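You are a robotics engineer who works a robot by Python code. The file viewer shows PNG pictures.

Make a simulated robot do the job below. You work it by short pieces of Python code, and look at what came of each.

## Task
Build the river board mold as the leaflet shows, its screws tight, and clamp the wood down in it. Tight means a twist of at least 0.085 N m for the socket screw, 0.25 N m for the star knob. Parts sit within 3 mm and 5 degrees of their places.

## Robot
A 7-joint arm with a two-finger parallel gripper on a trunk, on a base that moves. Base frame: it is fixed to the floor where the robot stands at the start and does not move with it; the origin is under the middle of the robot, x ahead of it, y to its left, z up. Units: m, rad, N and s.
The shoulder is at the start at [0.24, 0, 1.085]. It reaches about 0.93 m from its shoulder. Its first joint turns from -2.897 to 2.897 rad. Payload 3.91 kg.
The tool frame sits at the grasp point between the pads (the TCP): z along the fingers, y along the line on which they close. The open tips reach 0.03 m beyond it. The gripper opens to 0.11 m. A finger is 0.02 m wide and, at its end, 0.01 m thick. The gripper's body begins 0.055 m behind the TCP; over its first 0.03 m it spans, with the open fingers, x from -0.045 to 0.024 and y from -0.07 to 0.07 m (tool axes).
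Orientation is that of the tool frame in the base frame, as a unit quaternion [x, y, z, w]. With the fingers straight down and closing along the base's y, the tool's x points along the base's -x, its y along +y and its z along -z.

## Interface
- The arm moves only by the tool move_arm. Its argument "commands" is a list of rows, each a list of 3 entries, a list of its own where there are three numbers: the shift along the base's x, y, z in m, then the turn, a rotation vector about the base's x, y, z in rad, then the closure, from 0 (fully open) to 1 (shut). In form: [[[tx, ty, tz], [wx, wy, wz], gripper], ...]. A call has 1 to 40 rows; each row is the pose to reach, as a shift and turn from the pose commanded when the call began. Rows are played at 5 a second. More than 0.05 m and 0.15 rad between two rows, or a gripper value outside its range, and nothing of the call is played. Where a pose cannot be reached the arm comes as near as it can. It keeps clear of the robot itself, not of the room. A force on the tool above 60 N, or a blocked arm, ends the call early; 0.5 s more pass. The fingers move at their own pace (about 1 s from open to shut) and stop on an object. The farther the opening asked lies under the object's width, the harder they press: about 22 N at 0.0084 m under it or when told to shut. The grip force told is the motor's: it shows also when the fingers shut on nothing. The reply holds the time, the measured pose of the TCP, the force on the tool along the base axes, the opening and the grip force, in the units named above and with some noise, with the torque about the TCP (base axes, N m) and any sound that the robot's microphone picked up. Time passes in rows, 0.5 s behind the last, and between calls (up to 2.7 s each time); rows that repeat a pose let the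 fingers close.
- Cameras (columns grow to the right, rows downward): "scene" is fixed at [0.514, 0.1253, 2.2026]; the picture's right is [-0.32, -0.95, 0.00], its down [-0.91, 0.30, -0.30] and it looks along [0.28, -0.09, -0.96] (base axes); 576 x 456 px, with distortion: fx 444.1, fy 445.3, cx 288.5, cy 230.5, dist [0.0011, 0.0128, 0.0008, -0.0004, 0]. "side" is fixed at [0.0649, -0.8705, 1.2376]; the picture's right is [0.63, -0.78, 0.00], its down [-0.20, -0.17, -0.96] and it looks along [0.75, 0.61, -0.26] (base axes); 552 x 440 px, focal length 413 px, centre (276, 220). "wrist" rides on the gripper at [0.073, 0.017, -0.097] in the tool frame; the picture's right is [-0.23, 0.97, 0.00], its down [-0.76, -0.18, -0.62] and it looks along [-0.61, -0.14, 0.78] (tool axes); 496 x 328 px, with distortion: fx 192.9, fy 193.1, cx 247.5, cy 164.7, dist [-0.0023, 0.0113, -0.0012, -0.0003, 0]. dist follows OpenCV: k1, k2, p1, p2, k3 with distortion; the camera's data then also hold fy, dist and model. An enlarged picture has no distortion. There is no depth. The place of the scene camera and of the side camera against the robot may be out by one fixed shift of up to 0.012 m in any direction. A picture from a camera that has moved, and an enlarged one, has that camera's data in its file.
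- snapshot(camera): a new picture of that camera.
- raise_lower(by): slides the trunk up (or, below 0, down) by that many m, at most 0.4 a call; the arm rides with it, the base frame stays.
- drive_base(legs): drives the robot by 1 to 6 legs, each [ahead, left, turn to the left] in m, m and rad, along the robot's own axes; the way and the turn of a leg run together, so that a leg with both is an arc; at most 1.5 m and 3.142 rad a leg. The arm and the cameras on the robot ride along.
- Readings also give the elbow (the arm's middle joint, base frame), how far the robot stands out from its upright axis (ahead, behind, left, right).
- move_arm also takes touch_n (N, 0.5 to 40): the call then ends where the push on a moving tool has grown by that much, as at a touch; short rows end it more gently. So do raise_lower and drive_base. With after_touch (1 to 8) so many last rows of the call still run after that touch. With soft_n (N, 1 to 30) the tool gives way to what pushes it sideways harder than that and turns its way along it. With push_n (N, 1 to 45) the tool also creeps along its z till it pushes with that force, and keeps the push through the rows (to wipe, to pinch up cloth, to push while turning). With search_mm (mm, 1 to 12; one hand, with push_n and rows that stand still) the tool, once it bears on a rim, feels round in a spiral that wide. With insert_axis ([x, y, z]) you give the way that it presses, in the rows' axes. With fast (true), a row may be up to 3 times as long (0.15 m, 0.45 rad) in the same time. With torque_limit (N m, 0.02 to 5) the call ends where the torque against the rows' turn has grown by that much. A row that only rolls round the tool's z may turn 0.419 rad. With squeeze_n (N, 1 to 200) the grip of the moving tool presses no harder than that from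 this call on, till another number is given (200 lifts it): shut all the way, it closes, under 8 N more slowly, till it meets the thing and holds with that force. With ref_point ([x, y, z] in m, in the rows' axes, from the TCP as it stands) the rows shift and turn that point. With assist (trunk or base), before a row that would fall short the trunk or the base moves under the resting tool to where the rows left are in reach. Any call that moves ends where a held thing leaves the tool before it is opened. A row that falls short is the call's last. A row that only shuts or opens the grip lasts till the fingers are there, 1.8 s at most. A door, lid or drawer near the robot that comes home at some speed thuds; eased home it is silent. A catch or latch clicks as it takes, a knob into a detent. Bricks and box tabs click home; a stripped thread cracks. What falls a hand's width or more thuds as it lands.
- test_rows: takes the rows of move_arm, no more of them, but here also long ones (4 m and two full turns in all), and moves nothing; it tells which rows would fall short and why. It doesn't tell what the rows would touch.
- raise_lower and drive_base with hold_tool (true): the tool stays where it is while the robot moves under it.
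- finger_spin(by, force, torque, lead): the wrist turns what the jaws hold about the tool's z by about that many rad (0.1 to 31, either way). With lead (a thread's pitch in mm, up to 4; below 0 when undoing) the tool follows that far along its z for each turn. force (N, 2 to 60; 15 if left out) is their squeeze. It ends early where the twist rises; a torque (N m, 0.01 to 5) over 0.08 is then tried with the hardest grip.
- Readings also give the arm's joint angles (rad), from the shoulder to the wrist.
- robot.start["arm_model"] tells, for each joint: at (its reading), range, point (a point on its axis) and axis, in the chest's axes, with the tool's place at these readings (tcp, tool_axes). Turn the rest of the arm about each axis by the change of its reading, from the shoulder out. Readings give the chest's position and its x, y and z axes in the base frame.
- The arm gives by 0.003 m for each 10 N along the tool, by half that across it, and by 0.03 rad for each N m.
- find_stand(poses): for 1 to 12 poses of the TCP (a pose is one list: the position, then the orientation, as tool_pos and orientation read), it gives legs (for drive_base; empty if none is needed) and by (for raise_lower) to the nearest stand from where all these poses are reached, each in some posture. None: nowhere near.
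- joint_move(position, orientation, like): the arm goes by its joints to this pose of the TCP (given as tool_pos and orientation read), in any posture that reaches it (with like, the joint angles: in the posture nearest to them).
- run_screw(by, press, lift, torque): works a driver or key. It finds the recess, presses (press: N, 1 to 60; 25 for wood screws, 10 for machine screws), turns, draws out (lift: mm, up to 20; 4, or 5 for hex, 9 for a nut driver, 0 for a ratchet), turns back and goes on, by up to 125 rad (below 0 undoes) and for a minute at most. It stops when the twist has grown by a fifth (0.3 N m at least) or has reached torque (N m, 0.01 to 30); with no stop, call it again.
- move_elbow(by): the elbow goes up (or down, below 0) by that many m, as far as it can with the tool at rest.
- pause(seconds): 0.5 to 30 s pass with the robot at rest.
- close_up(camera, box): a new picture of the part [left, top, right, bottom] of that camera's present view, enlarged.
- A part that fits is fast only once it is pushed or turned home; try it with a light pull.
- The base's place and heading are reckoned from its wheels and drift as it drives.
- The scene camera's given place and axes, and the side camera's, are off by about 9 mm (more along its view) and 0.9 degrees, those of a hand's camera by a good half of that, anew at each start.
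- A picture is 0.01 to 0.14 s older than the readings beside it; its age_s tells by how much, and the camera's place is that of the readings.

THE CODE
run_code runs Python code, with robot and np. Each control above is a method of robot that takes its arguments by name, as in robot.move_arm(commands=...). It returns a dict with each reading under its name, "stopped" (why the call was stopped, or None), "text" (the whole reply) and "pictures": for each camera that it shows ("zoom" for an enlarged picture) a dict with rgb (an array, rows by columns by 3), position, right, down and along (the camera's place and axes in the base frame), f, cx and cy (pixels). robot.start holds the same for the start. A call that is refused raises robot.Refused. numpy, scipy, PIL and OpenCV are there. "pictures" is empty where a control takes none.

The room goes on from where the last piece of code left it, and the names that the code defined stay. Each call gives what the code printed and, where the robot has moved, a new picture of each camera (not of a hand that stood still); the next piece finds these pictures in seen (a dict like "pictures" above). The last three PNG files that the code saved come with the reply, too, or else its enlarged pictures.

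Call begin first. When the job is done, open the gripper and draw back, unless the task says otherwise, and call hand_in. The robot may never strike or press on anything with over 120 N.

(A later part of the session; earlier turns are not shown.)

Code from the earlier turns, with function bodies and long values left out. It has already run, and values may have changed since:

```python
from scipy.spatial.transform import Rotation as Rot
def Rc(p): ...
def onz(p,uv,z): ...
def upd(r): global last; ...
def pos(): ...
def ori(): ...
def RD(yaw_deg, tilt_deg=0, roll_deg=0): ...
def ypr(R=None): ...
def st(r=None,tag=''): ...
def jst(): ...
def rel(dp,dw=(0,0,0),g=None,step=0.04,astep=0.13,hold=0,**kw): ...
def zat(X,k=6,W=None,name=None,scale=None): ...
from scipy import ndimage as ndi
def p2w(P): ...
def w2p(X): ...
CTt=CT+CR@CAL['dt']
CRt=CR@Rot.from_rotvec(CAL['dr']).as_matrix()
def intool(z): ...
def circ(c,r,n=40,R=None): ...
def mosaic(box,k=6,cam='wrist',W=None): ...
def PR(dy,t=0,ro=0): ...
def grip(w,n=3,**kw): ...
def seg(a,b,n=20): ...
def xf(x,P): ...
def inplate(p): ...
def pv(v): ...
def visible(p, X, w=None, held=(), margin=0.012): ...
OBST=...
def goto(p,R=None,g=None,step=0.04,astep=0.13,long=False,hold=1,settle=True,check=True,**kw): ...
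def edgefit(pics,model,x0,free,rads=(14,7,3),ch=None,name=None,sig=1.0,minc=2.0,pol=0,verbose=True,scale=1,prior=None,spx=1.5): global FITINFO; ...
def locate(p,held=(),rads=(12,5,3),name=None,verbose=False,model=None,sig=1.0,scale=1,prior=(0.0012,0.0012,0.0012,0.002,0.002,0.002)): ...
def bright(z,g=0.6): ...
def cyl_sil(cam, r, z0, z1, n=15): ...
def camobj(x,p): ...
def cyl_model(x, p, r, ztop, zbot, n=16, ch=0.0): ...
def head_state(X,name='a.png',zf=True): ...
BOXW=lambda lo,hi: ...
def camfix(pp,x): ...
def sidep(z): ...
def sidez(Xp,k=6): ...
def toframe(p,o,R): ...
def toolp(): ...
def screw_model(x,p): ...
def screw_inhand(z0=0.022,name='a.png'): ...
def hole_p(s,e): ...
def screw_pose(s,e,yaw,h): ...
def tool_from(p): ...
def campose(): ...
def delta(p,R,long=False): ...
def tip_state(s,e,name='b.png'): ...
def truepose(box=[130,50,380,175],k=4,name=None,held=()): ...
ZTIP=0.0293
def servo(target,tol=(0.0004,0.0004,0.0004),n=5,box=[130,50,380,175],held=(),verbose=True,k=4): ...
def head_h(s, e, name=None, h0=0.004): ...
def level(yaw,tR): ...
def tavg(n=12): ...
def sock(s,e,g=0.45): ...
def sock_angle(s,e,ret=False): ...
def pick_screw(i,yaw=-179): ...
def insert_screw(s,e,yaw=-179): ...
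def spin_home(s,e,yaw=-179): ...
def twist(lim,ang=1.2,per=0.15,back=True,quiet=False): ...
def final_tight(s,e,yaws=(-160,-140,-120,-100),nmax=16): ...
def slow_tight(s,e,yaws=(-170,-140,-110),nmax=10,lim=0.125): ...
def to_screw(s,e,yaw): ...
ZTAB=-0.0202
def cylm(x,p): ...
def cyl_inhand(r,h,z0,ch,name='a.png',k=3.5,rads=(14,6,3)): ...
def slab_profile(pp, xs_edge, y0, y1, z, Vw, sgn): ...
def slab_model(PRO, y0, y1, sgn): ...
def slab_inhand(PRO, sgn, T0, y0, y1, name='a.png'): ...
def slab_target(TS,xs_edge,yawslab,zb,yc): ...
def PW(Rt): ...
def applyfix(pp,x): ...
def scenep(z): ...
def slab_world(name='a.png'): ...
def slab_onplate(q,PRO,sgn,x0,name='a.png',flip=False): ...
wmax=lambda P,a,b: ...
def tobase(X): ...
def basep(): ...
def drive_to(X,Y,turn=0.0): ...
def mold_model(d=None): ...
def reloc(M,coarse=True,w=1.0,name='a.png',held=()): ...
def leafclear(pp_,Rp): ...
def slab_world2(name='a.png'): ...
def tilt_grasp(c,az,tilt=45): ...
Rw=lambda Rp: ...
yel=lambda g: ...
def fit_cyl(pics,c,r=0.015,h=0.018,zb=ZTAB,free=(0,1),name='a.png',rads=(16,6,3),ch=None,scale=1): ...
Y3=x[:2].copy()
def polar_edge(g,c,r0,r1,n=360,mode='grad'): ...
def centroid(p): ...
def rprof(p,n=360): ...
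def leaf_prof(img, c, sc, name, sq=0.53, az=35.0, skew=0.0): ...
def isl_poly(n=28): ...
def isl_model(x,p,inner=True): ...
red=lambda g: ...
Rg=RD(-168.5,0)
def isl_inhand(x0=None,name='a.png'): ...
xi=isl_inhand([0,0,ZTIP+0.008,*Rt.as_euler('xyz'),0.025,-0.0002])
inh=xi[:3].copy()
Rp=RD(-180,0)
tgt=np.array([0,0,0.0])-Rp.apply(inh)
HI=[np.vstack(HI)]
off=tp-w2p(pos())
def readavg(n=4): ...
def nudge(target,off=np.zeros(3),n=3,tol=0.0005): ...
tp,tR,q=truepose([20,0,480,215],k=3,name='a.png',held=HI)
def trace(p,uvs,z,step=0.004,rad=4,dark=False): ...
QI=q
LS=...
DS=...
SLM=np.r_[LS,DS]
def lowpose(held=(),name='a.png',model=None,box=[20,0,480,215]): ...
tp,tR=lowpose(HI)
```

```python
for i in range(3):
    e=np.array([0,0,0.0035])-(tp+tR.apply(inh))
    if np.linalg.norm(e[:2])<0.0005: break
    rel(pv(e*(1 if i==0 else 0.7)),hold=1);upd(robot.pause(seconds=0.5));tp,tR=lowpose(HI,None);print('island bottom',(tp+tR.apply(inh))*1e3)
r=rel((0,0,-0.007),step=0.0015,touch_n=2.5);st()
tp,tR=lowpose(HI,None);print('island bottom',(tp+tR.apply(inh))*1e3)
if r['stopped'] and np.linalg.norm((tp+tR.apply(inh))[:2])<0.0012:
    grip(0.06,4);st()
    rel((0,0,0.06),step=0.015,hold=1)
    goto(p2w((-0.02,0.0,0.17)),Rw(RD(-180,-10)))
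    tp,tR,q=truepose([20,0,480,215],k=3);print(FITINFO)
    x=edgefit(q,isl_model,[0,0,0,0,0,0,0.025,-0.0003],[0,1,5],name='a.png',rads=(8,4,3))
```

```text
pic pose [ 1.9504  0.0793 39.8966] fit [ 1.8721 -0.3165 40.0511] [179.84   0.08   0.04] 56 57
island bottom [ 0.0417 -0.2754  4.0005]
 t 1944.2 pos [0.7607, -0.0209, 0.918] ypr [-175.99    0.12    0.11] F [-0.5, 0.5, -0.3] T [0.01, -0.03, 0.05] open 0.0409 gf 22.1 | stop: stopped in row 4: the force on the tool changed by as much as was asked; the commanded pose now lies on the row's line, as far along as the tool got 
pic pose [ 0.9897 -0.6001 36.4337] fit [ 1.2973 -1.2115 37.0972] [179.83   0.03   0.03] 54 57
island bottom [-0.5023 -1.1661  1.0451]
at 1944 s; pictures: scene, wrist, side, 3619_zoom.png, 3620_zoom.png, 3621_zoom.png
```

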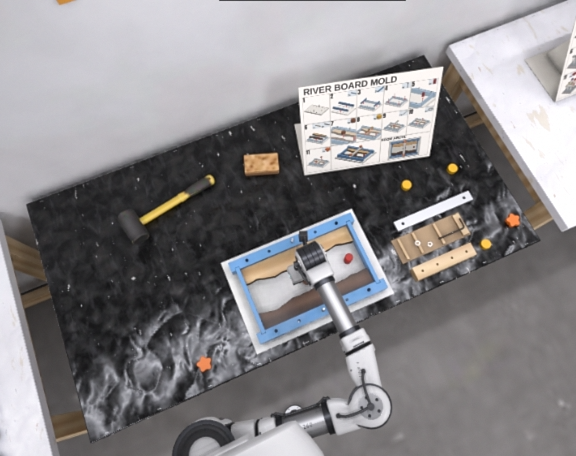

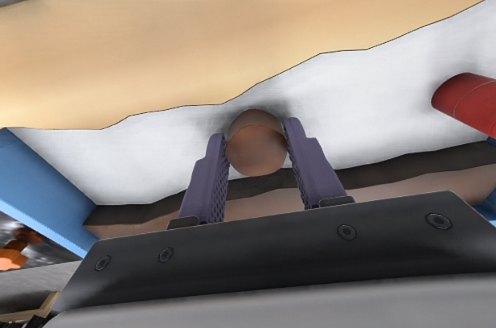

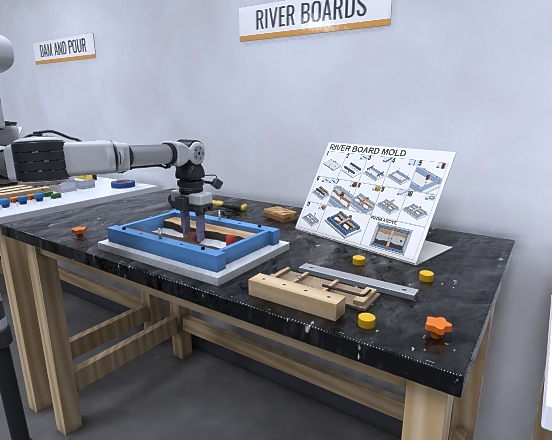

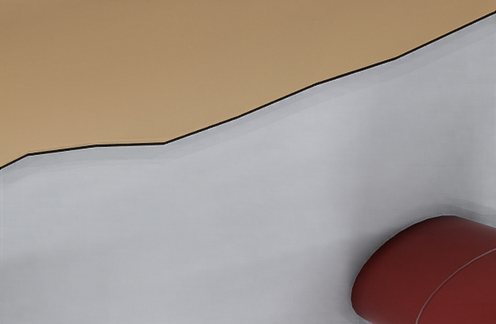

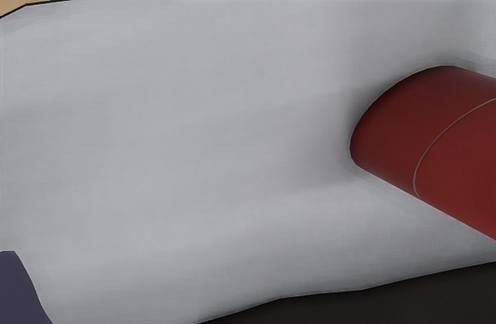

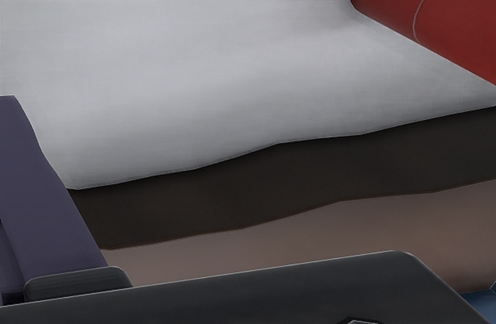

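```python
rel(pv((0.0004,0.0008,-0.0004)),hold=1);upd(robot.pause(seconds=0.5));st()
tp,tR=lowpose(HI,None);print('island bottom',(tp+tR.apply(inh))*1e3)
grip(0.06,4);st()
rel((0,0,0.06),step=0.015,hold=1)
goto(p2w((-0.02,0.0,0.17)),Rw(RD(-180,-10)))
tp,tR,q=truepose([20,0,480,215],k=3);print(FITINFO)
x=edgefit(q,isl_model,[0,0,0,0,0,0,0.025,-0.0003],[0,1,5],name='a.png',rads=(8,4,3))
```

```text
t 1945.2 pos [0.7606, -0.0203, 0.9174] ypr [-175.99    0.12    0.11] F [0.28, -0.07, -0.09] T [0.01, -0.04, 0.01] open 0.0409 gf 21.5 | stop: None 
pic pose [ 1.8077  1.3822 38.0875] fit [ 1.6902 -0.0316 36.9678] [179.86   0.14   0.08] 52 55
island bottom [-0.1765 -0.0145  0.919 ]
 t 1946.6 pos [0.7606, -0.0203, 0.9174] ypr [-175.99    0.12    0.11] F [0.0, -0.03, 0.07] T [0.03, -0.04, 0.03] open 0.0599 gf 0.1 | stop: None 
{'n': 138, 'inl': 138, 'sd': array([0.0002, 0.0003, 0.0001, 0.001 , 0.001 , 0.0006])}
fit n 53 inl 30 med 1.15 t mm [-1.07 -0.21  0.  ] rot deg [ 0.    0.   -0.05] extra [25.  -0.3] sd [ 0.19  0.2  55.73]
at 1949 s; pictures: scene, wrist, side, a.png
```

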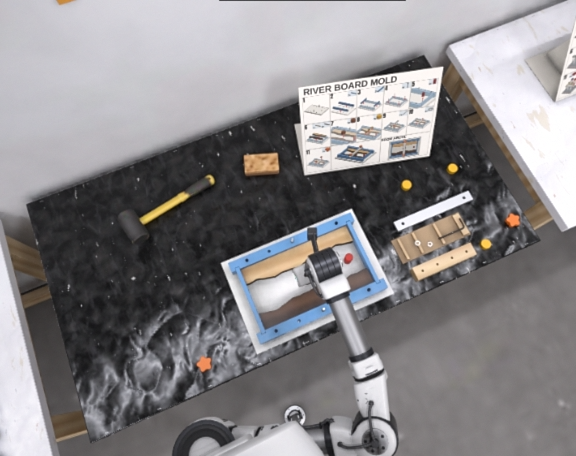

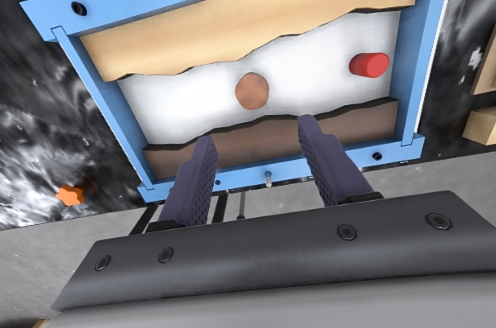

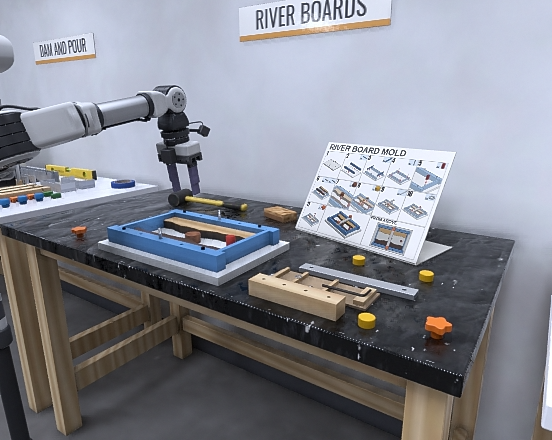

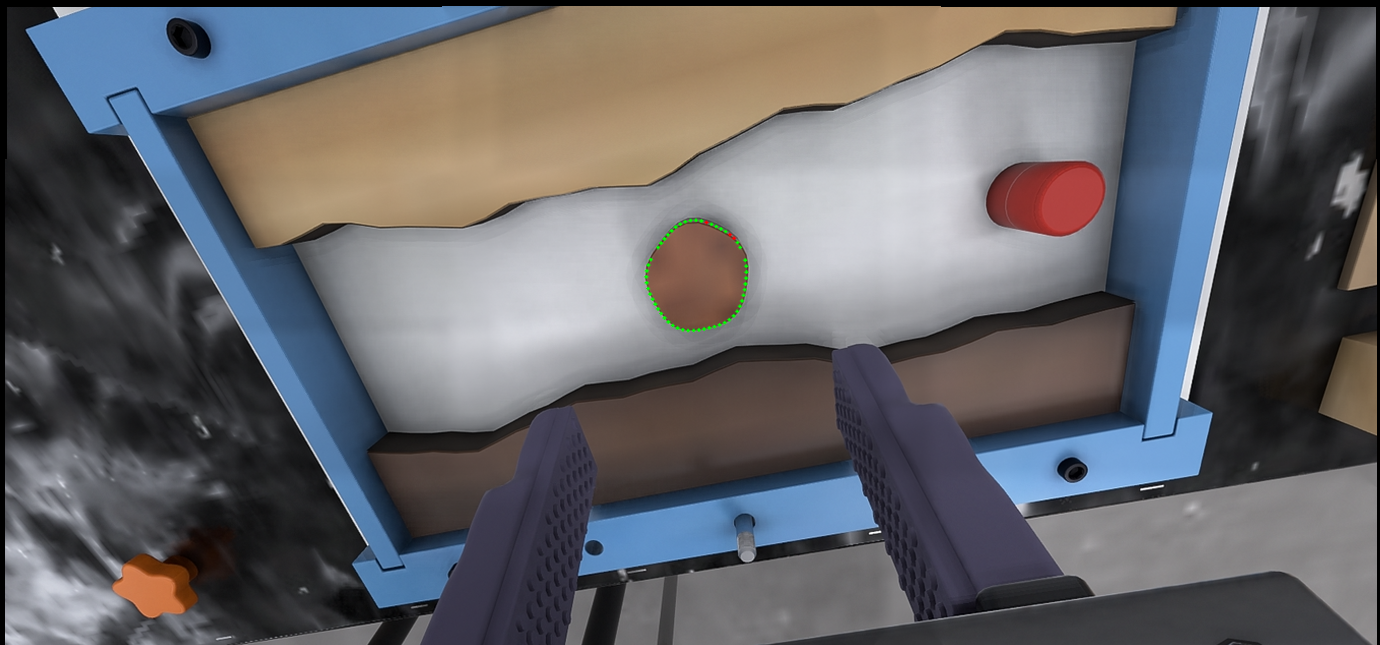

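```python
def zq(Xp,q,k=6):
    z=inplate(zat(p2w(Xp),k));z.update({a:q[a] for a in ('position','right','down','along')});return z
z=zq((0,0,0.02),q,5)
x=edgefit(z,isl_model,[0,0,0,0,0,0,0.025,-0.0003],[0,1,5,7],name='a.png',rads=(10,5,3),ch=lambda g:g[...,2],scale=2)
```

```text
fit n 54 inl 50 med 0.17 t mm [-0.7 -0.6  0. ] rot deg [0.   0.   0.34] extra [25.    0.21] sd [ 0.08  0.08 24.59  0.06]
at 1949 s; pictures: a.png
```

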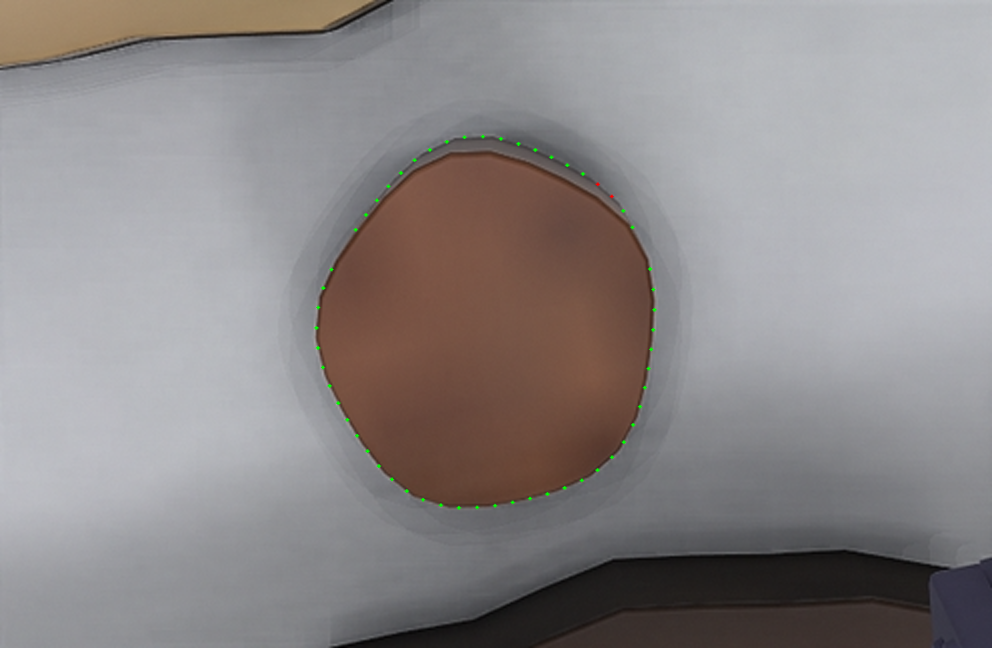

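```python
goto(p2w((-0.02,0.30,0.24)),PR(-90,0),g=0.0)
goto(p2w((-0.0,0.48,0.26)),PR(0,-8));jst()
r=drive_to(-0.62,-0.16)
goto(p2w((-0.02,-0.04,0.26)),PR(0,-8))
M=mosaic([40,0,490,215],k=4);x=reloc(M,name=None)
goto(p2w((-0.02,0.03,0.25)),PR(-10,-8))
M=mosaic([40,0,490,215],k=4);x=reloc(M,coarse=False,w=0.5)
st();jst()
```

```text
q [0.859, 1.909, -1.035, 2.073, -0.853, 1.852, -1.703] elbow [0.6918, 0.1222, 1.2319] base [0.1889, 0.3112, 0.09] trunk [-0.611, 0.071]
[[-0.08491855101703646, 0, 0], [0, -0.5307904938369544, 0]] None
base in plate frame (array([-0.6231, -0.1611]), np.float64(0.011686000232488239))
fit n 295 inl 294 med 0.25 t mm [-4.37 -2.49 -0.87] rot deg [ 0.13 -0.06 -0.27] extra [] sd [0.06 0.09 0.1  0.73 1.09 0.46]
PL {'o': array([ 0.7545, -0.0229,  0.881 ]), 'yaw': np.float64(0.0685420531798868)} (array([-0.618 , -0.1616]), np.float64(0.0164579468201132))
fit n 346 inl 342 med 0.25 t mm [ 0.05 -1.36 -1.  ] rot deg [-0.04  0.02 -0.01] extra [] sd [0.05 0.08 0.09 0.72 1.03 0.42]
PL {'o': array([ 0.7545, -0.0236,  0.881 ]), 'yaw': np.float64(0.06844056453839983)} (array([-0.618 , -0.1609]), np.float64(0.016559435461600172))
 t 1965.7 pos [0.7323, 0.0054, 1.1329] ypr [-6.13 -8.01 -0.54] F [0.06, 0.31, 0.04] T [0.0, 0.0, 0.01] open 0.1099 gf 0.1 | stop: None 
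q [0.613, 1.976, -1.213, 1.85, -0.932, 1.78, -1.555] elbow [0.6882, -0.3358, 1.2474] base [0.149, -0.2264, 0.085] trunk [-0.609, 0.073]
at 1966 s; pictures: scene, wrist, side, a.png
```

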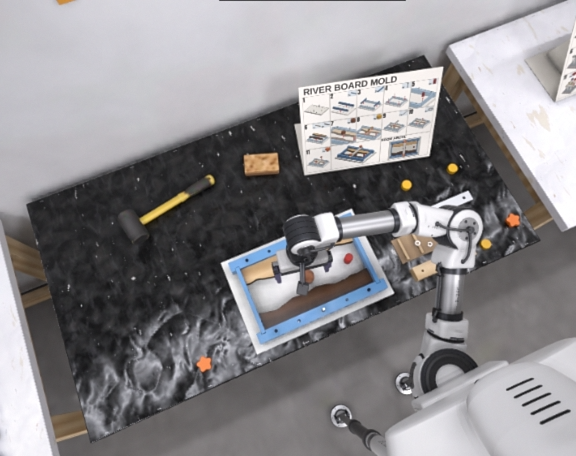

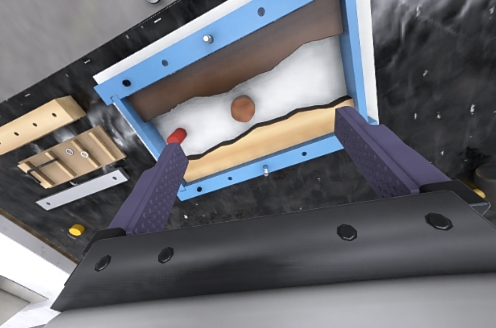

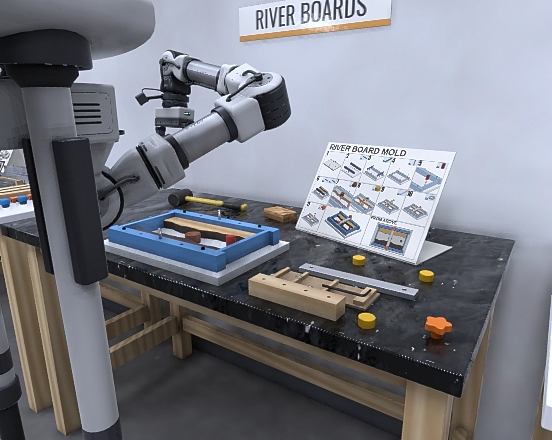

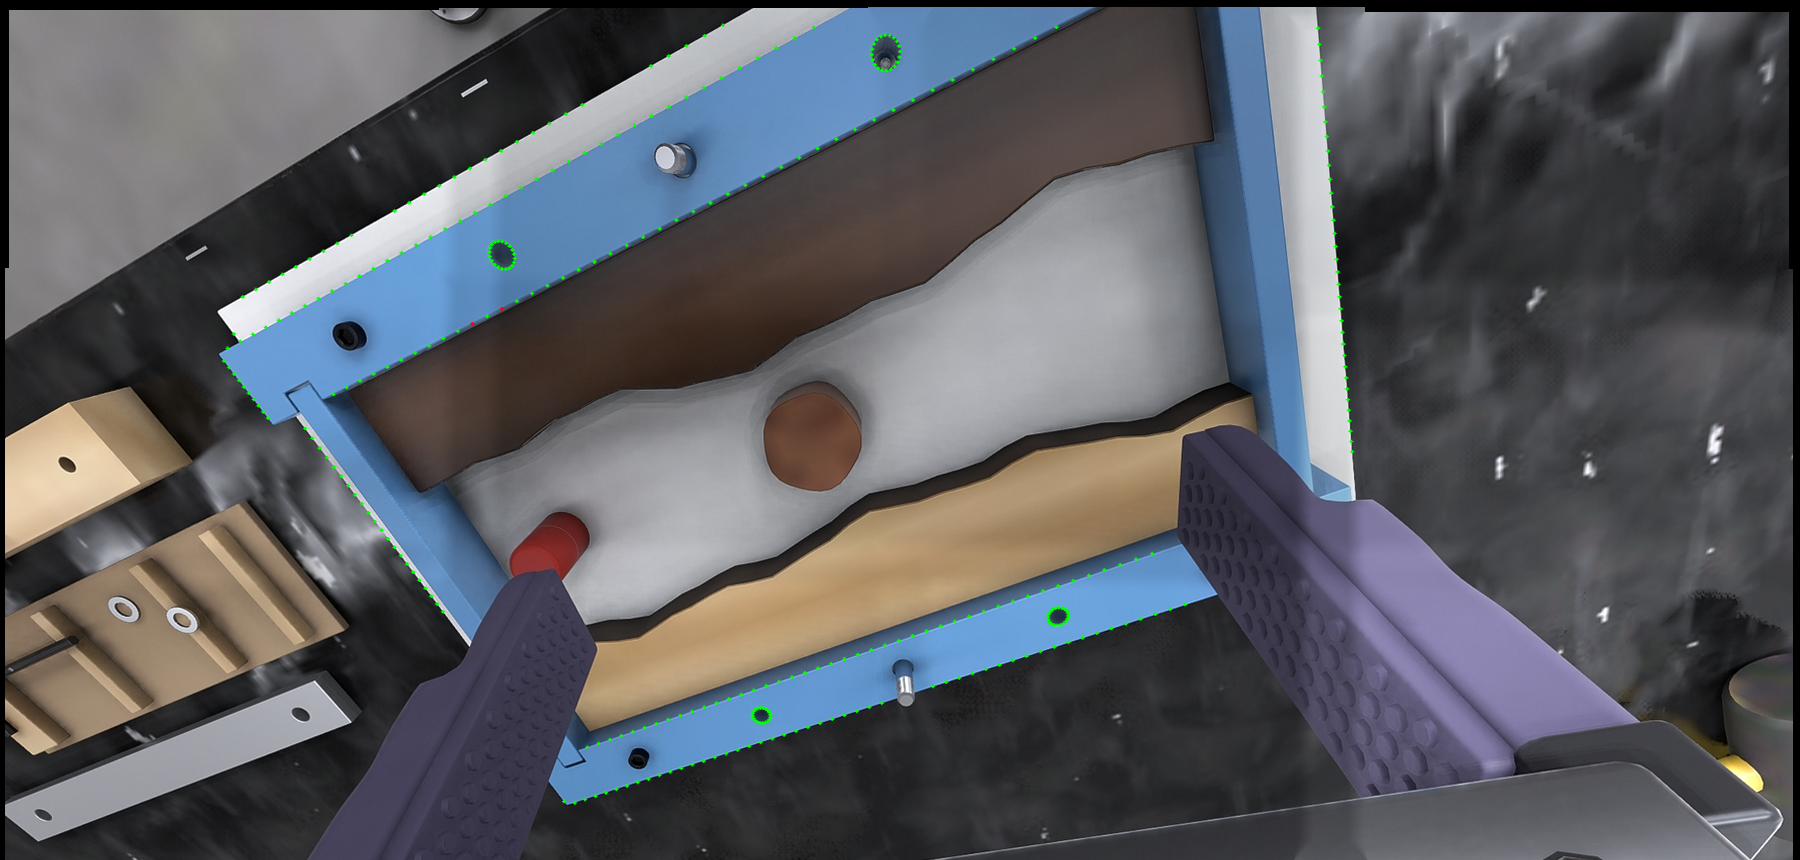

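```python
tp,tR,QM=locate(M,rads=(7,4,3),prior=(0.001,0.001,0.001,0.002,0.002,0.002))
DT=trace(QM,[(421,491),(472,462),(521,448),(555,420),(620,390),(683,389),(752,371),(795,338),(872,302),(925,282),(975,240),(1052,179),(1122,159),(1212,140)],0.025,rad=4)
LT=trace(QM,[(600,641),(640,636),(692,603),(735,582),(775,574),(825,537),(868,509),(925,496),(992,474),(1035,446),(1092,439),(1165,431),(1205,410),(1251,394)],0.025,rad=4)
# compare with the earlier trace of the light slab
o=np.argsort(LT[:,1]);print(((np.interp(LS[:,1],LT[o,1],LT[o,0])-LS[:,0])*1e3).round(1))
OBST.append(((-0.022,-0.022,0),(0.022,0.022,0.0255)))
def fullmodel(): return np.r_[mold_model(),DT+(0,0,0.0,0,0,0),LT]
def yel_pick(c,yaw,name='a.png',depth=0.003):
    R=RD(yaw,0);pg=np.array([c[0],c[1],ZTAB+ZTIP+depth])
    goto(p2w(pg+(0,0,0.11)),Rw(R),g=1-0.05/0.11)
    goto(p2w(pg+(0,0,0.035)),Rw(R),step=0.025)
    z=inplate(zat(p2w((c[0],c[1],ZTAB+0.009)),4))
    x=fit_cyl([z],c,h=0.0165,r=0.0152,free=(0,1),ch=yel,scale=2,name=name,rads=(30,10,4,3))
    return x,pg,R,z
goto(p2w((0.05,-0.3,0.16)),PR(-50,0))
x,pg,R,z=yel_pick(Y3,-60);jst()
```

```text
[-0.2  0.2  0.3  0.2  0.1  0.2  0.5  0.4 -0.1  0.2  0.3  0.4  0.5  0.5  0.5 -0.5 -0.1 -0.   0.   0.1  0.1  0.4  0.1  0.   0.1  0.3  0.2 -0.  -0.4
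  0.3  0.4 -0. ]
fit n 48 inl 47 med 0.55 t mm [ 148.81 -422.79  -20.2 ] rot deg [0. 0. 0.] extra [15.2 16.5] sd [0.08 0.09]
q [1.187, 1.637, -1.545, 1.408, -1.508, 1.606, -1.85] elbow [0.5838, -0.5099, 1.1175] base [0.1489, -0.2264, 0.085] trunk [-0.609, 0.073]
at 1972 s; pictures: scene, wrist, side, a.png
```

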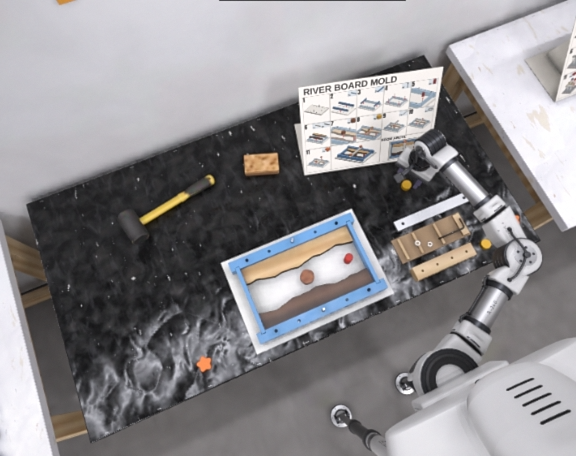

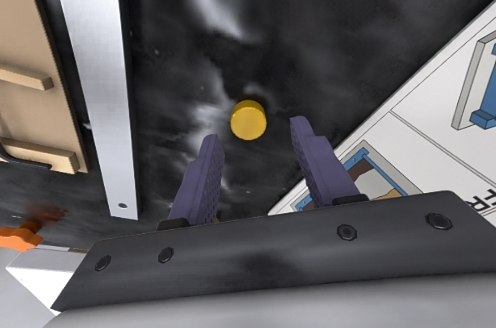

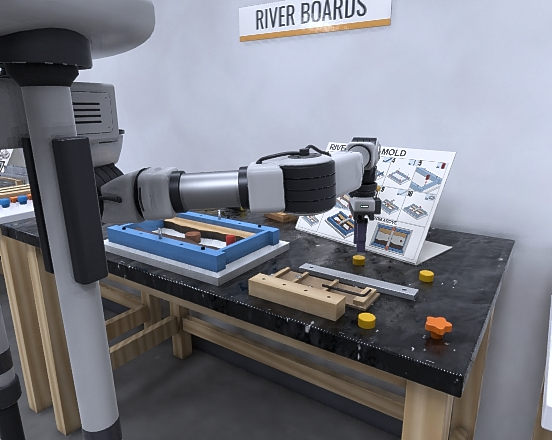

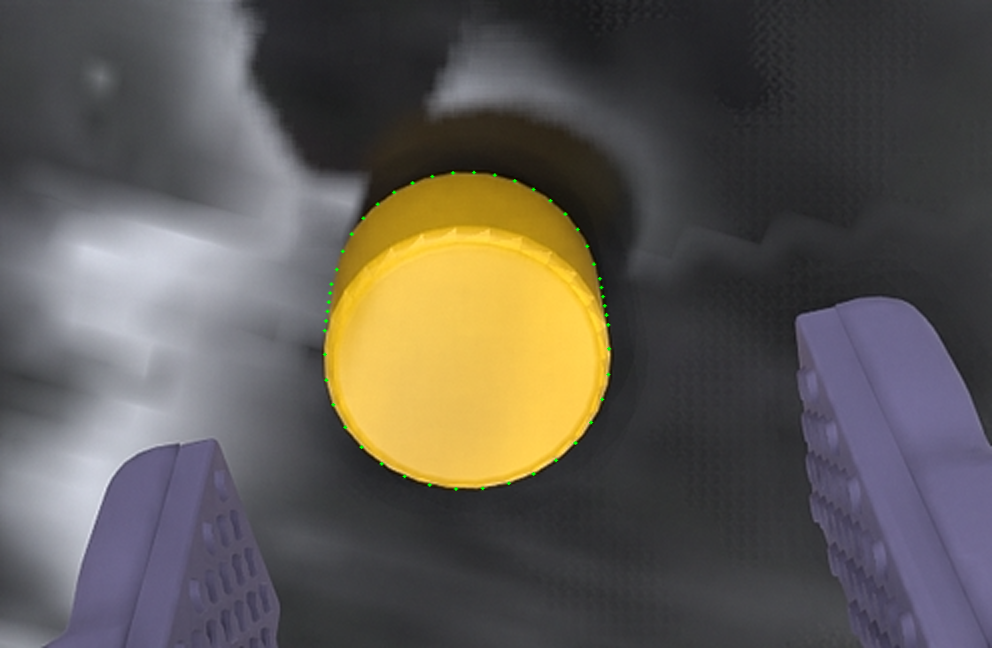

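```python
def yel_grab(x,pg,R,name='b.png'):
    pg=np.array([x[0],x[1],pg[2]])
    goto(p2w(pg),Rw(R),step=0.008,touch_n=4);st()
    grip(0.035,3);grip(0.0,5,squeeze_n=200);st()
    rel((0,0,0.04),step=0.015,hold=1)
    z=intool(zat(pos()+ori().apply((0,0,0.025)),3.5))
    x0=np.array([0,0,ZTIP+0.003,np.pi,0,0,0.015,0.016])
    m=cyl_model(x0,z,0.015,0.016,0,n=24,ch=0.001);m=m[visible(z,xf(x0,m[:,:3]),margin=0.012)]
    xi=edgefit(z,m,x0,[0,1,2,3,4],ch=yel,name=name,scale=2,rads=(24,8,4,3),prior=[0.002,0.0007,0.002,0.01,0.01,1,1,1])
    return xi[:3].copy()
inh=yel_grab(x,pg,R)
def held_cyl(inh,r,h): return [np.vstack([circ(inh-(0,0,h),r+0.001),circ(inh,r+0.001)])]
def pose2(held=(),name=None,box=[20,0,480,215],k=3):
    M=mosaic(box,k=k);tp,tR,q=locate(M,held=held,rads=(12,5,3),model=fullmodel(),name=name,prior=(0.001,0.001,0.001,0.0015,0.0015,0.0015))
    return tp,tR,q
def hover(P,inh,yaw,held,dz=0.006,name='a.png',n=3,tol=0.0005,box=[20,0,480,215]):
    for i in range(n+1):
        tp,tR,q=pose2(held,name,box);b_=tp+tR.apply(inh);e=np.array(P)+(0,0,dz)-b_
        print('  at',(b_*1e3).round(2),ypr(tR).round(2),FITINFO['inl'],'/',FITINFO['n'],(FITINFO['sd'][:3]*1e3).round(2))
        if np.linalg.norm(e[:2])<tol or i==n: return tp,tR,q
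        assert np.linalg.norm(e)<0.008
        rel(pv(e*(1 if i==0 else 0.7)),hold=1);upd(robot.pause(seconds=0.5))
HY=held_cyl(inh,0.015,0.016)
P=np.array([0.07,0,0.025]);R0=RD(0,0);tgt=P-R0.apply(inh)
goto(p2w((0.12,-0.38,0.15)),Rw(RD(-50,0)))
goto(p2w(tgt+(0,0,0.09)),Rw(R0))
goto(p2w(tgt+(0,0,0.008)),Rw(R0),step=0.02,touch_n=5);st()
tp,tR,q=hover(P,inh,0,HY,dz=0.004)
```

```text
t 1974.8 pos [0.9313, -0.4356, 0.8932] ypr [-56.21  -0.     0.  ] F [0.11, -0.03, 0.11] T [-0.02, 0.02, -0.01] open 0.0508 gf 0.0 | stop: None 
 t 1977.6 pos [0.9313, -0.4356, 0.8933] ypr [-56.21  -0.     0.  ] F [-0.16, 0.21, -0.14] T [-0.03, -0.02, -0.02] open 0.0285 gf 21.9 | stop: None 
fit n 33 inl 33 med 0.23 t mm [ 0.33 -0.03 30.21] rot deg [180.02   0.     0.  ] extra [15. 16.] sd [0.25 0.13 0.4  9.88 9.83]
 t 1987.6 pos [0.8251, -0.0198, 0.9426] ypr [ 4.01 -0.13 -0.34] F [-0.36, 0.06, -0.53] T [-0.02, 0.0, 0.01] open 0.0285 gf 21.9 | stop: None 
  at [69.65  1.08 32.39] [ 0.18 -0.09 -0.29] 105 / 121 [0.11 0.16 0.16]
  at [70.41  0.58 29.53] [ 0.21 -0.13 -0.24] 115 / 124 [0.1  0.16 0.15]
  at [69.96 -0.37 29.58] [ 0.2  -0.1  -0.28] 109 / 120 [0.11 0.17 0.17]
at 1990 s; pictures: scene, wrist, side, b.png, a.png
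```

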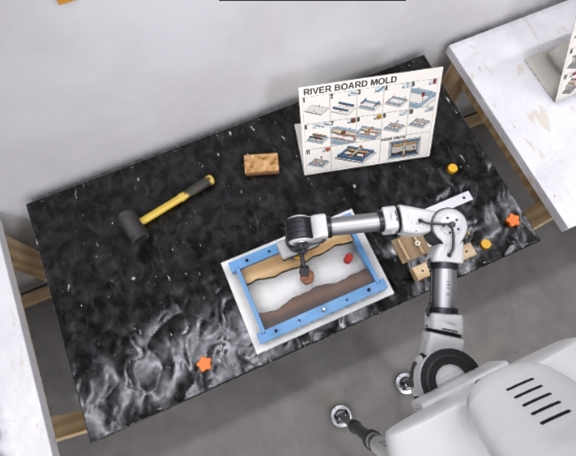

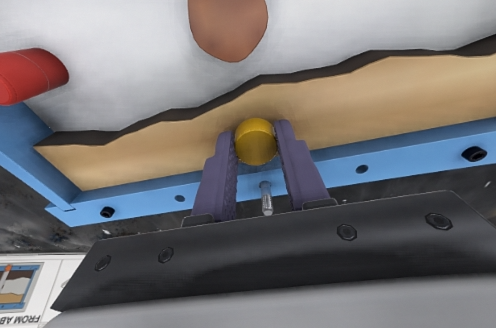

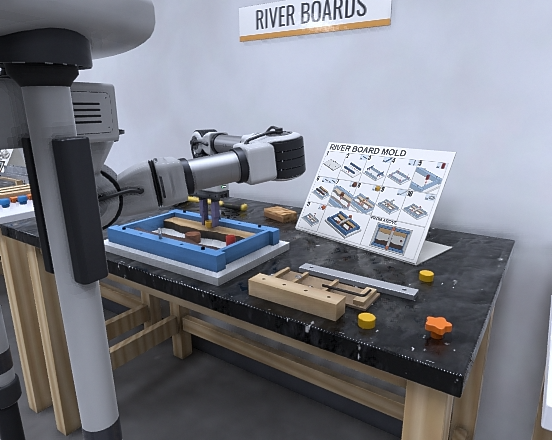

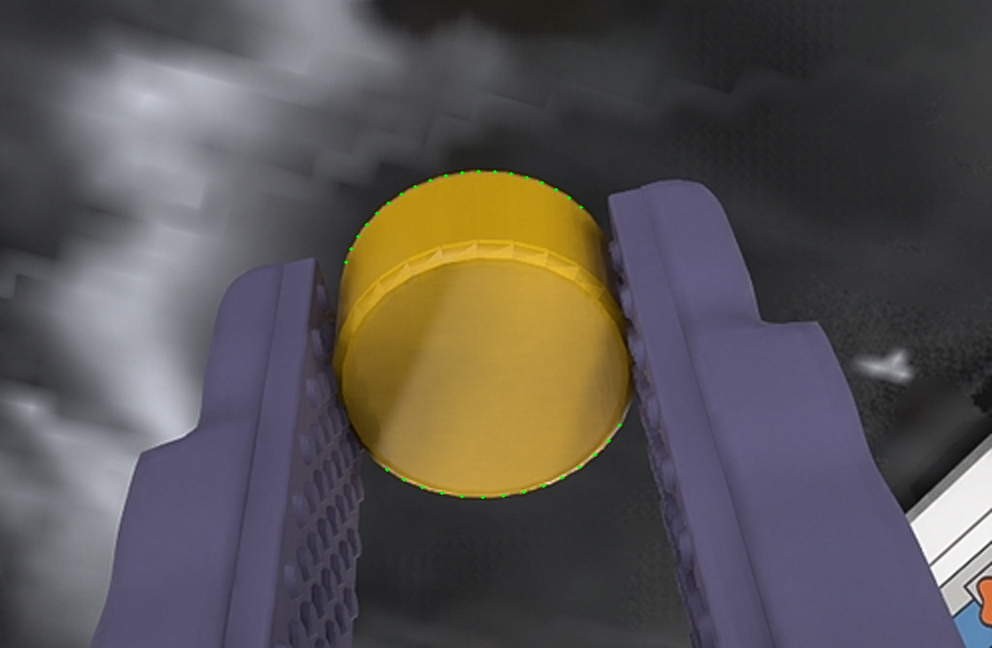

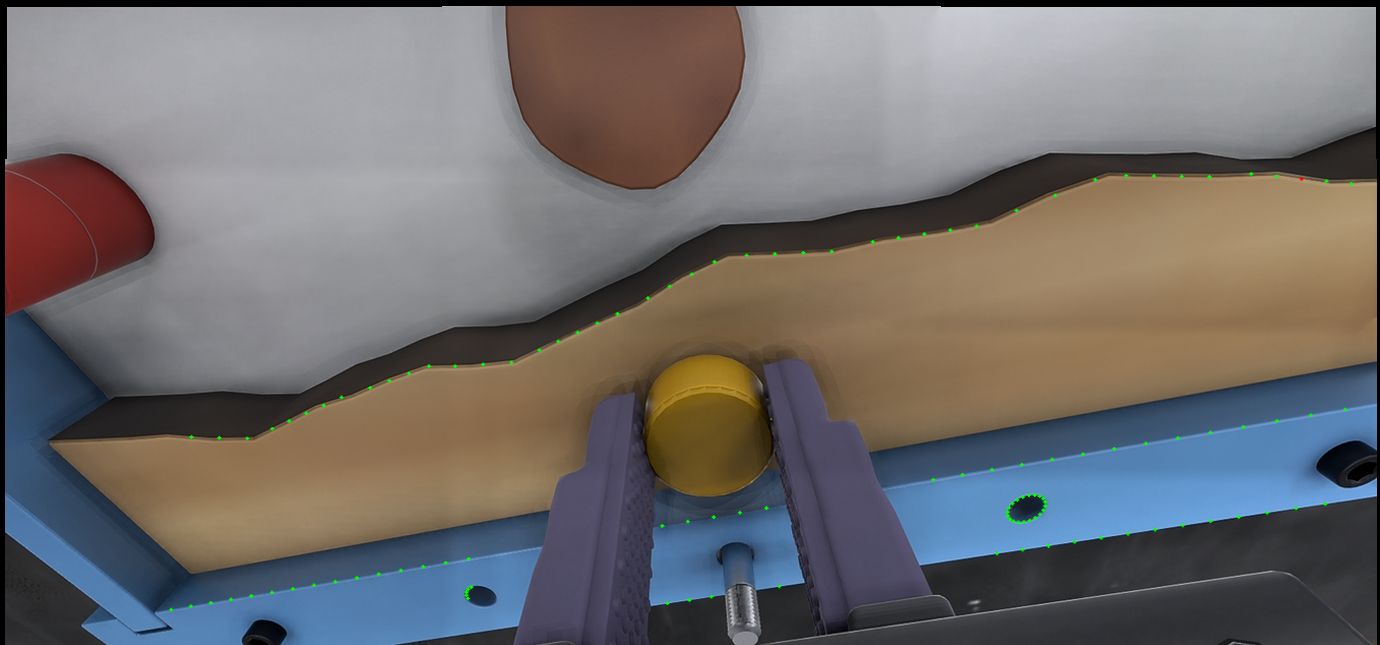

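```python
def yel_release(P,inh,HY):
    r=rel((0,0,-0.008),step=0.0015,touch_n=2.5);st()
    assert r['stopped']
    tp,tR,q=pose2(HY);b_=tp+tR.apply(inh);print('touch at',(b_*1e3).round(2))
    rel((0,0,-0.0005),hold=1)
    grip(0.048,4)
    rel((0,0,0.05),step=0.015,hold=1);upd(robot.pause(seconds=0.5))
    tp,tR,q=pose2();z=zq(P+(0,0,0.008),q,4)
    return fit_cyl([z],P,h=0.016,r=0.015,zb=0.025,free=(0,1,6),ch=yel,scale=2,name='a.png',rads=(20,8,3))
x=yel_release(P,inh,HY)
```

```text
t 1991.0 pos [0.8249, -0.0205, 0.9385] ypr [ 4.01 -0.13 -0.34] F [-1.0, 0.5, -0.1] T [-0.03, 0.03, -0.01] open 0.0285 gf 22.1 | stop: stopped in row 5: the force on the tool changed by as much as was asked; the commanded pose now lies on the row's line, as far along as the tool got 
touch at [70.07 -0.3  27.32]
fit n 48 inl 48 med 0.25 t mm [71.45 -0.18 25.  ] rot deg [0. 0. 0.] extra [15.09 16.  ] sd [0.09 0.07 0.06]
at 1995 s; pictures: scene, wrist, side, a.png
```

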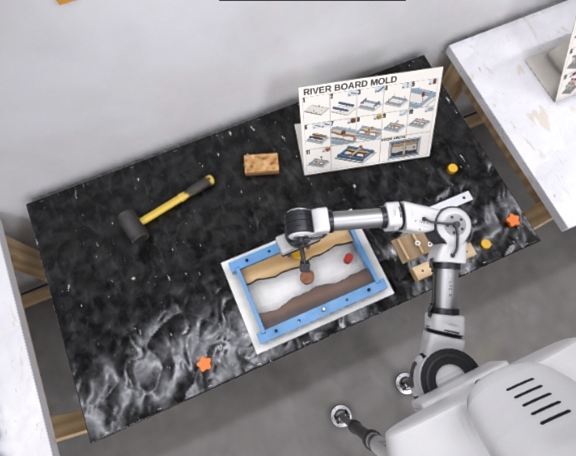

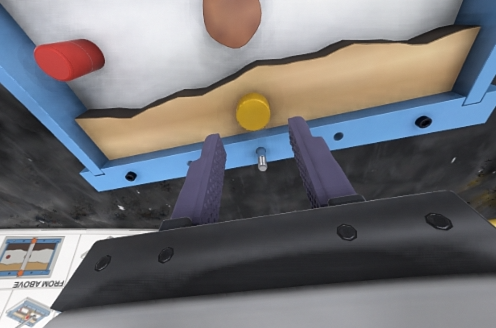

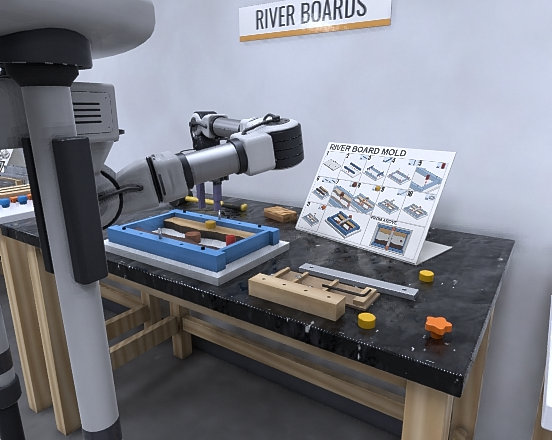

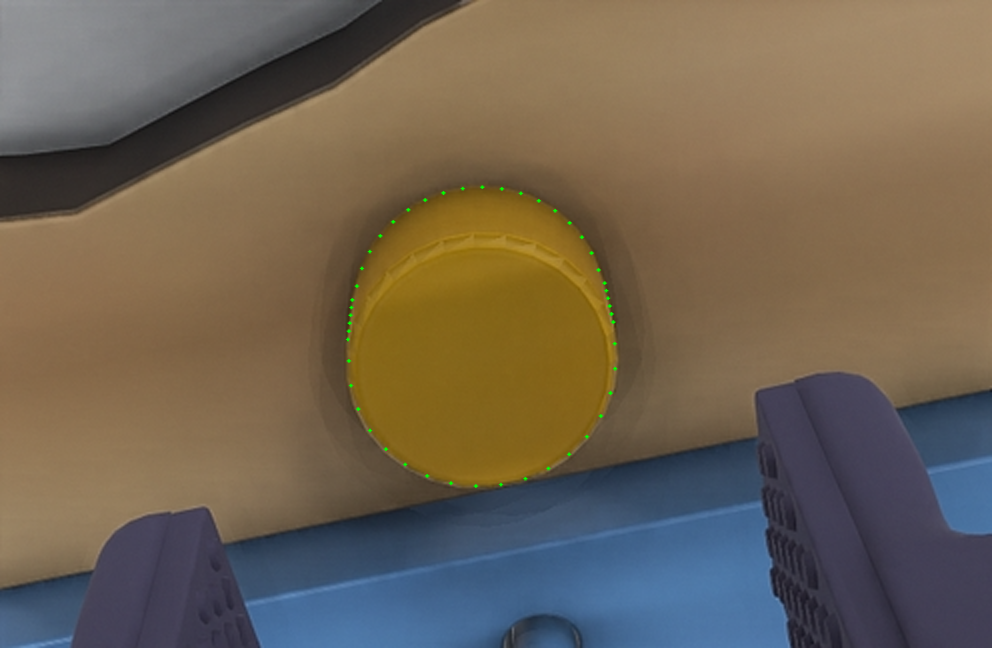

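```python
def yel_inhand(z0=ZTIP+0.003,name='b.png'):
    z=intool(zat(pos()+ori().apply((0,0,0.025)),3.5))
    x0=np.array([0,0,z0,np.pi,0,0,0.015,0.016])
    m=cyl_model(x0,z,0.0152,0.0162,0,n=24,ch=0.001);m=m[visible(z,xf(x0,m[:,:3]),margin=0.012)]
    xi=edgefit(z,m,x0,[0,1,2],ch=yel,name=name,scale=2,rads=(24,8,4,3),prior=[0.002,0.0007,0.0007,0.01,0.01,1,1,1])
    return xi[:3].copy()
tp,tR,q=pose2()
rel(pv(np.array([x[0],x[1],0.025+ZTIP+0.003])-tp),step=0.01,hold=1,touch_n=4);st()
grip(0.035,3);grip(0.0,5,squeeze_n=200)
tp,tR,q=pose2(HY);print(tp,tR.inv().apply(np.array([x[0],x[1],0.025])-tp))
inh=yel_inhand(tp[2]-0.025)
rel(pv((-0.0013,0,0.003)),hold=1);upd(robot.pause(seconds=0.5))
tp,tR,q=hover(P,inh,0,HY,dz=0.003,name=None)
x=yel_release(P,inh,HY)
```

```text
t 1996.9 pos [0.8267, -0.0212, 0.94] ypr [ 4.01 -0.13 -0.34] F [0.0, 0.2, 0.1] T [0.0, 0.02, 0.0] open 0.0476 gf 0.1 | stop: None 
[ 0.0713 -0.0013  0.0585] [-0.0001  0.0012  0.0335]
fit n 32 inl 32 med 0.22 t mm [-0.07 -0.17 33.38] rot deg [180.   0.   0.] extra [15. 16.] sd [0.22 0.13 0.38]
  at [69.67 -1.89 27.32] [ 0.23  0.02 -0.27] 109 / 117 [0.12 0.17 0.17]
  at [70.63  0.06 28.16] [ 0.22 -0.03 -0.25] 116 / 126 [0.1  0.16 0.14]
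  at [69.63  0.5  28.24] [ 0.19 -0.13 -0.28] 112 / 124 [0.11 0.16 0.15]
  at [69.56  0.37 27.17] [ 0.25 -0.04 -0.25] 116 / 124 [0.11 0.17 0.16]
 t 2005.1 pos [0.8248, -0.0199, 0.9395] ypr [ 4.01 -0.13 -0.34] F [0.8, -0.3, 0.1] T [-0.03, 0.0, -0.03] open 0.0285 gf 22.2 | stop: stopped in row 4: the force on the tool changed by as much as was asked; the commanded pose now lies on the row's line, as far along as the tool got 
touch at [69.67  0.39 25.06]
fit n 48 inl 48 med 0.24 t mm [69.65  0.77 25.  ] rot deg [0. 0. 0.] extra [15.09 16.  ] sd [0.09 0.07 0.06]
at 2009 s; pictures: scene, wrist, side, b.png, a.png
```

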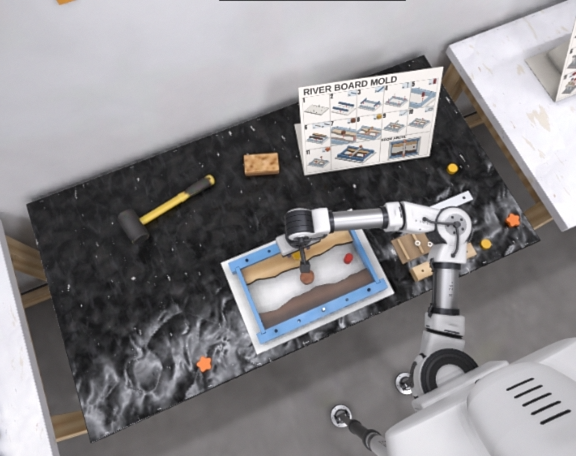

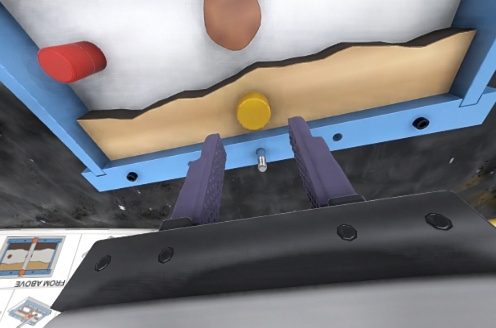

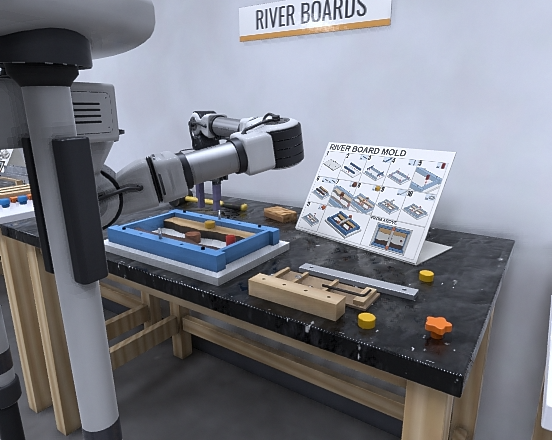

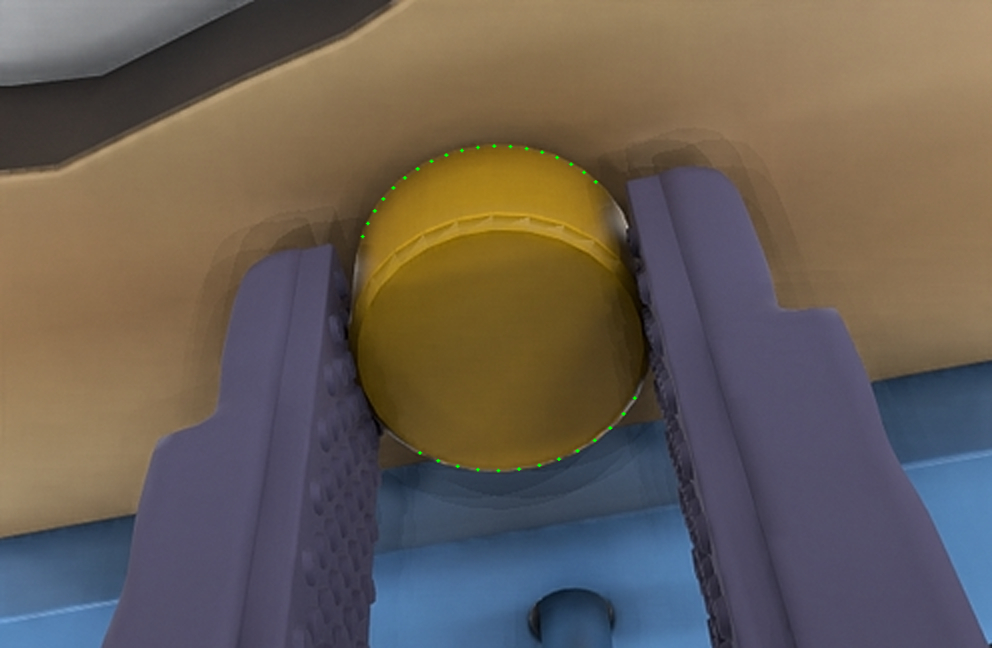

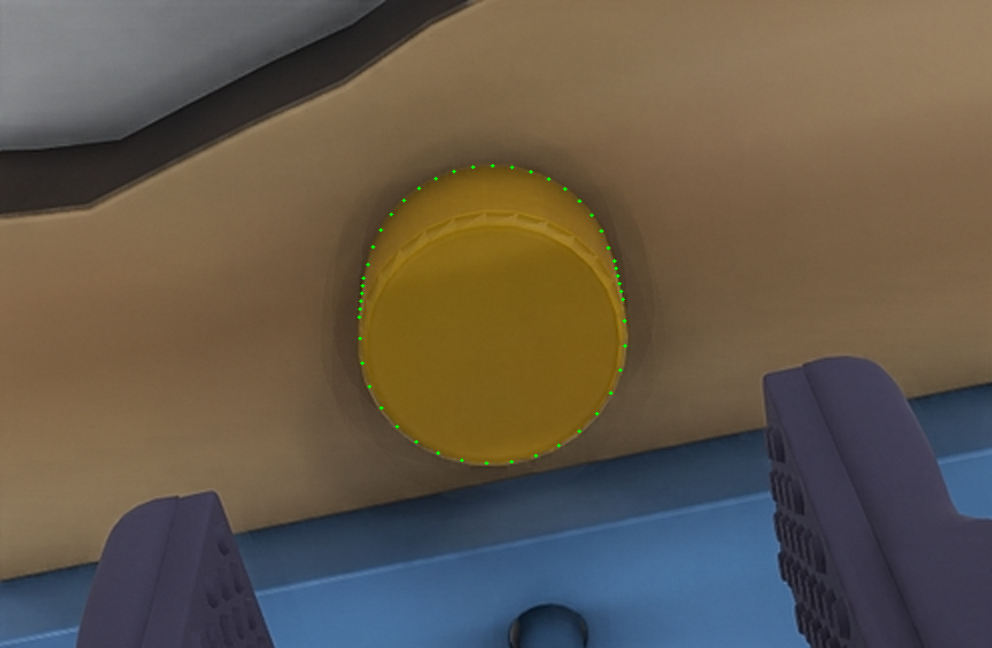

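```python
OBST.append(((0.054,-0.016,0.025),(0.086,0.017,0.042)))
def yel_grab(x,pg,R,name='b.png'):
    pg=np.array([x[0],x[1],pg[2]])
    goto(p2w(pg),Rw(R),step=0.008,touch_n=4);st()
    grip(0.035,3);grip(0.0,5,squeeze_n=200);st()
    rel((0,0,0.04),step=0.015,hold=1)
    return yel_inhand(name=name)
goto(p2w((0.06,-0.05,0.16)),Rw(RD(-10,0)))
goto(p2w((0.10,-0.45,0.15)),Rw(RD(-45,0)))
x,pg,R,z=yel_pick((0.139,-0.587),-45,name='c.png');jst()
assert FITINFO['inl']>40
inh=yel_grab(x,pg,R);HY=held_cyl(inh,0.015,0.016)
P=np.array([0.0,0,0.025]);tgt=P-R0.apply(inh)
goto(p2w((0.10,-0.53,0.15)),Rw(RD(-45,0)))
goto(p2w(tgt+(0,0,0.09)),Rw(R0))
goto(p2w(tgt+(0,0,0.008)),Rw(R0),step=0.02,touch_n=5);st()
tp,tR,q=hover(P,inh,0,HY,dz=0.004)
```

```text
fit n 48 inl 34 med 1.12 t mm [ 140.05 -586.46  -20.2 ] rot deg [0. 0. 0.] extra [15.2 16.5] sd [0.1 0.1]
q [1.192, 1.639, -1.58, 0.949, -1.513, 1.6, -2.576] elbow [0.5816, -0.5102, 1.1193] base [0.149, -0.2264, 0.085] trunk [-0.61, 0.072]
Traceback (most recent call last):
  File "code140", line 11, in <module>
    assert FITINFO['inl']>40
           ^^^^^^^^^^^^^^^^^
AssertionError
at 2017 s; pictures: scene, wrist, side, c.png
```

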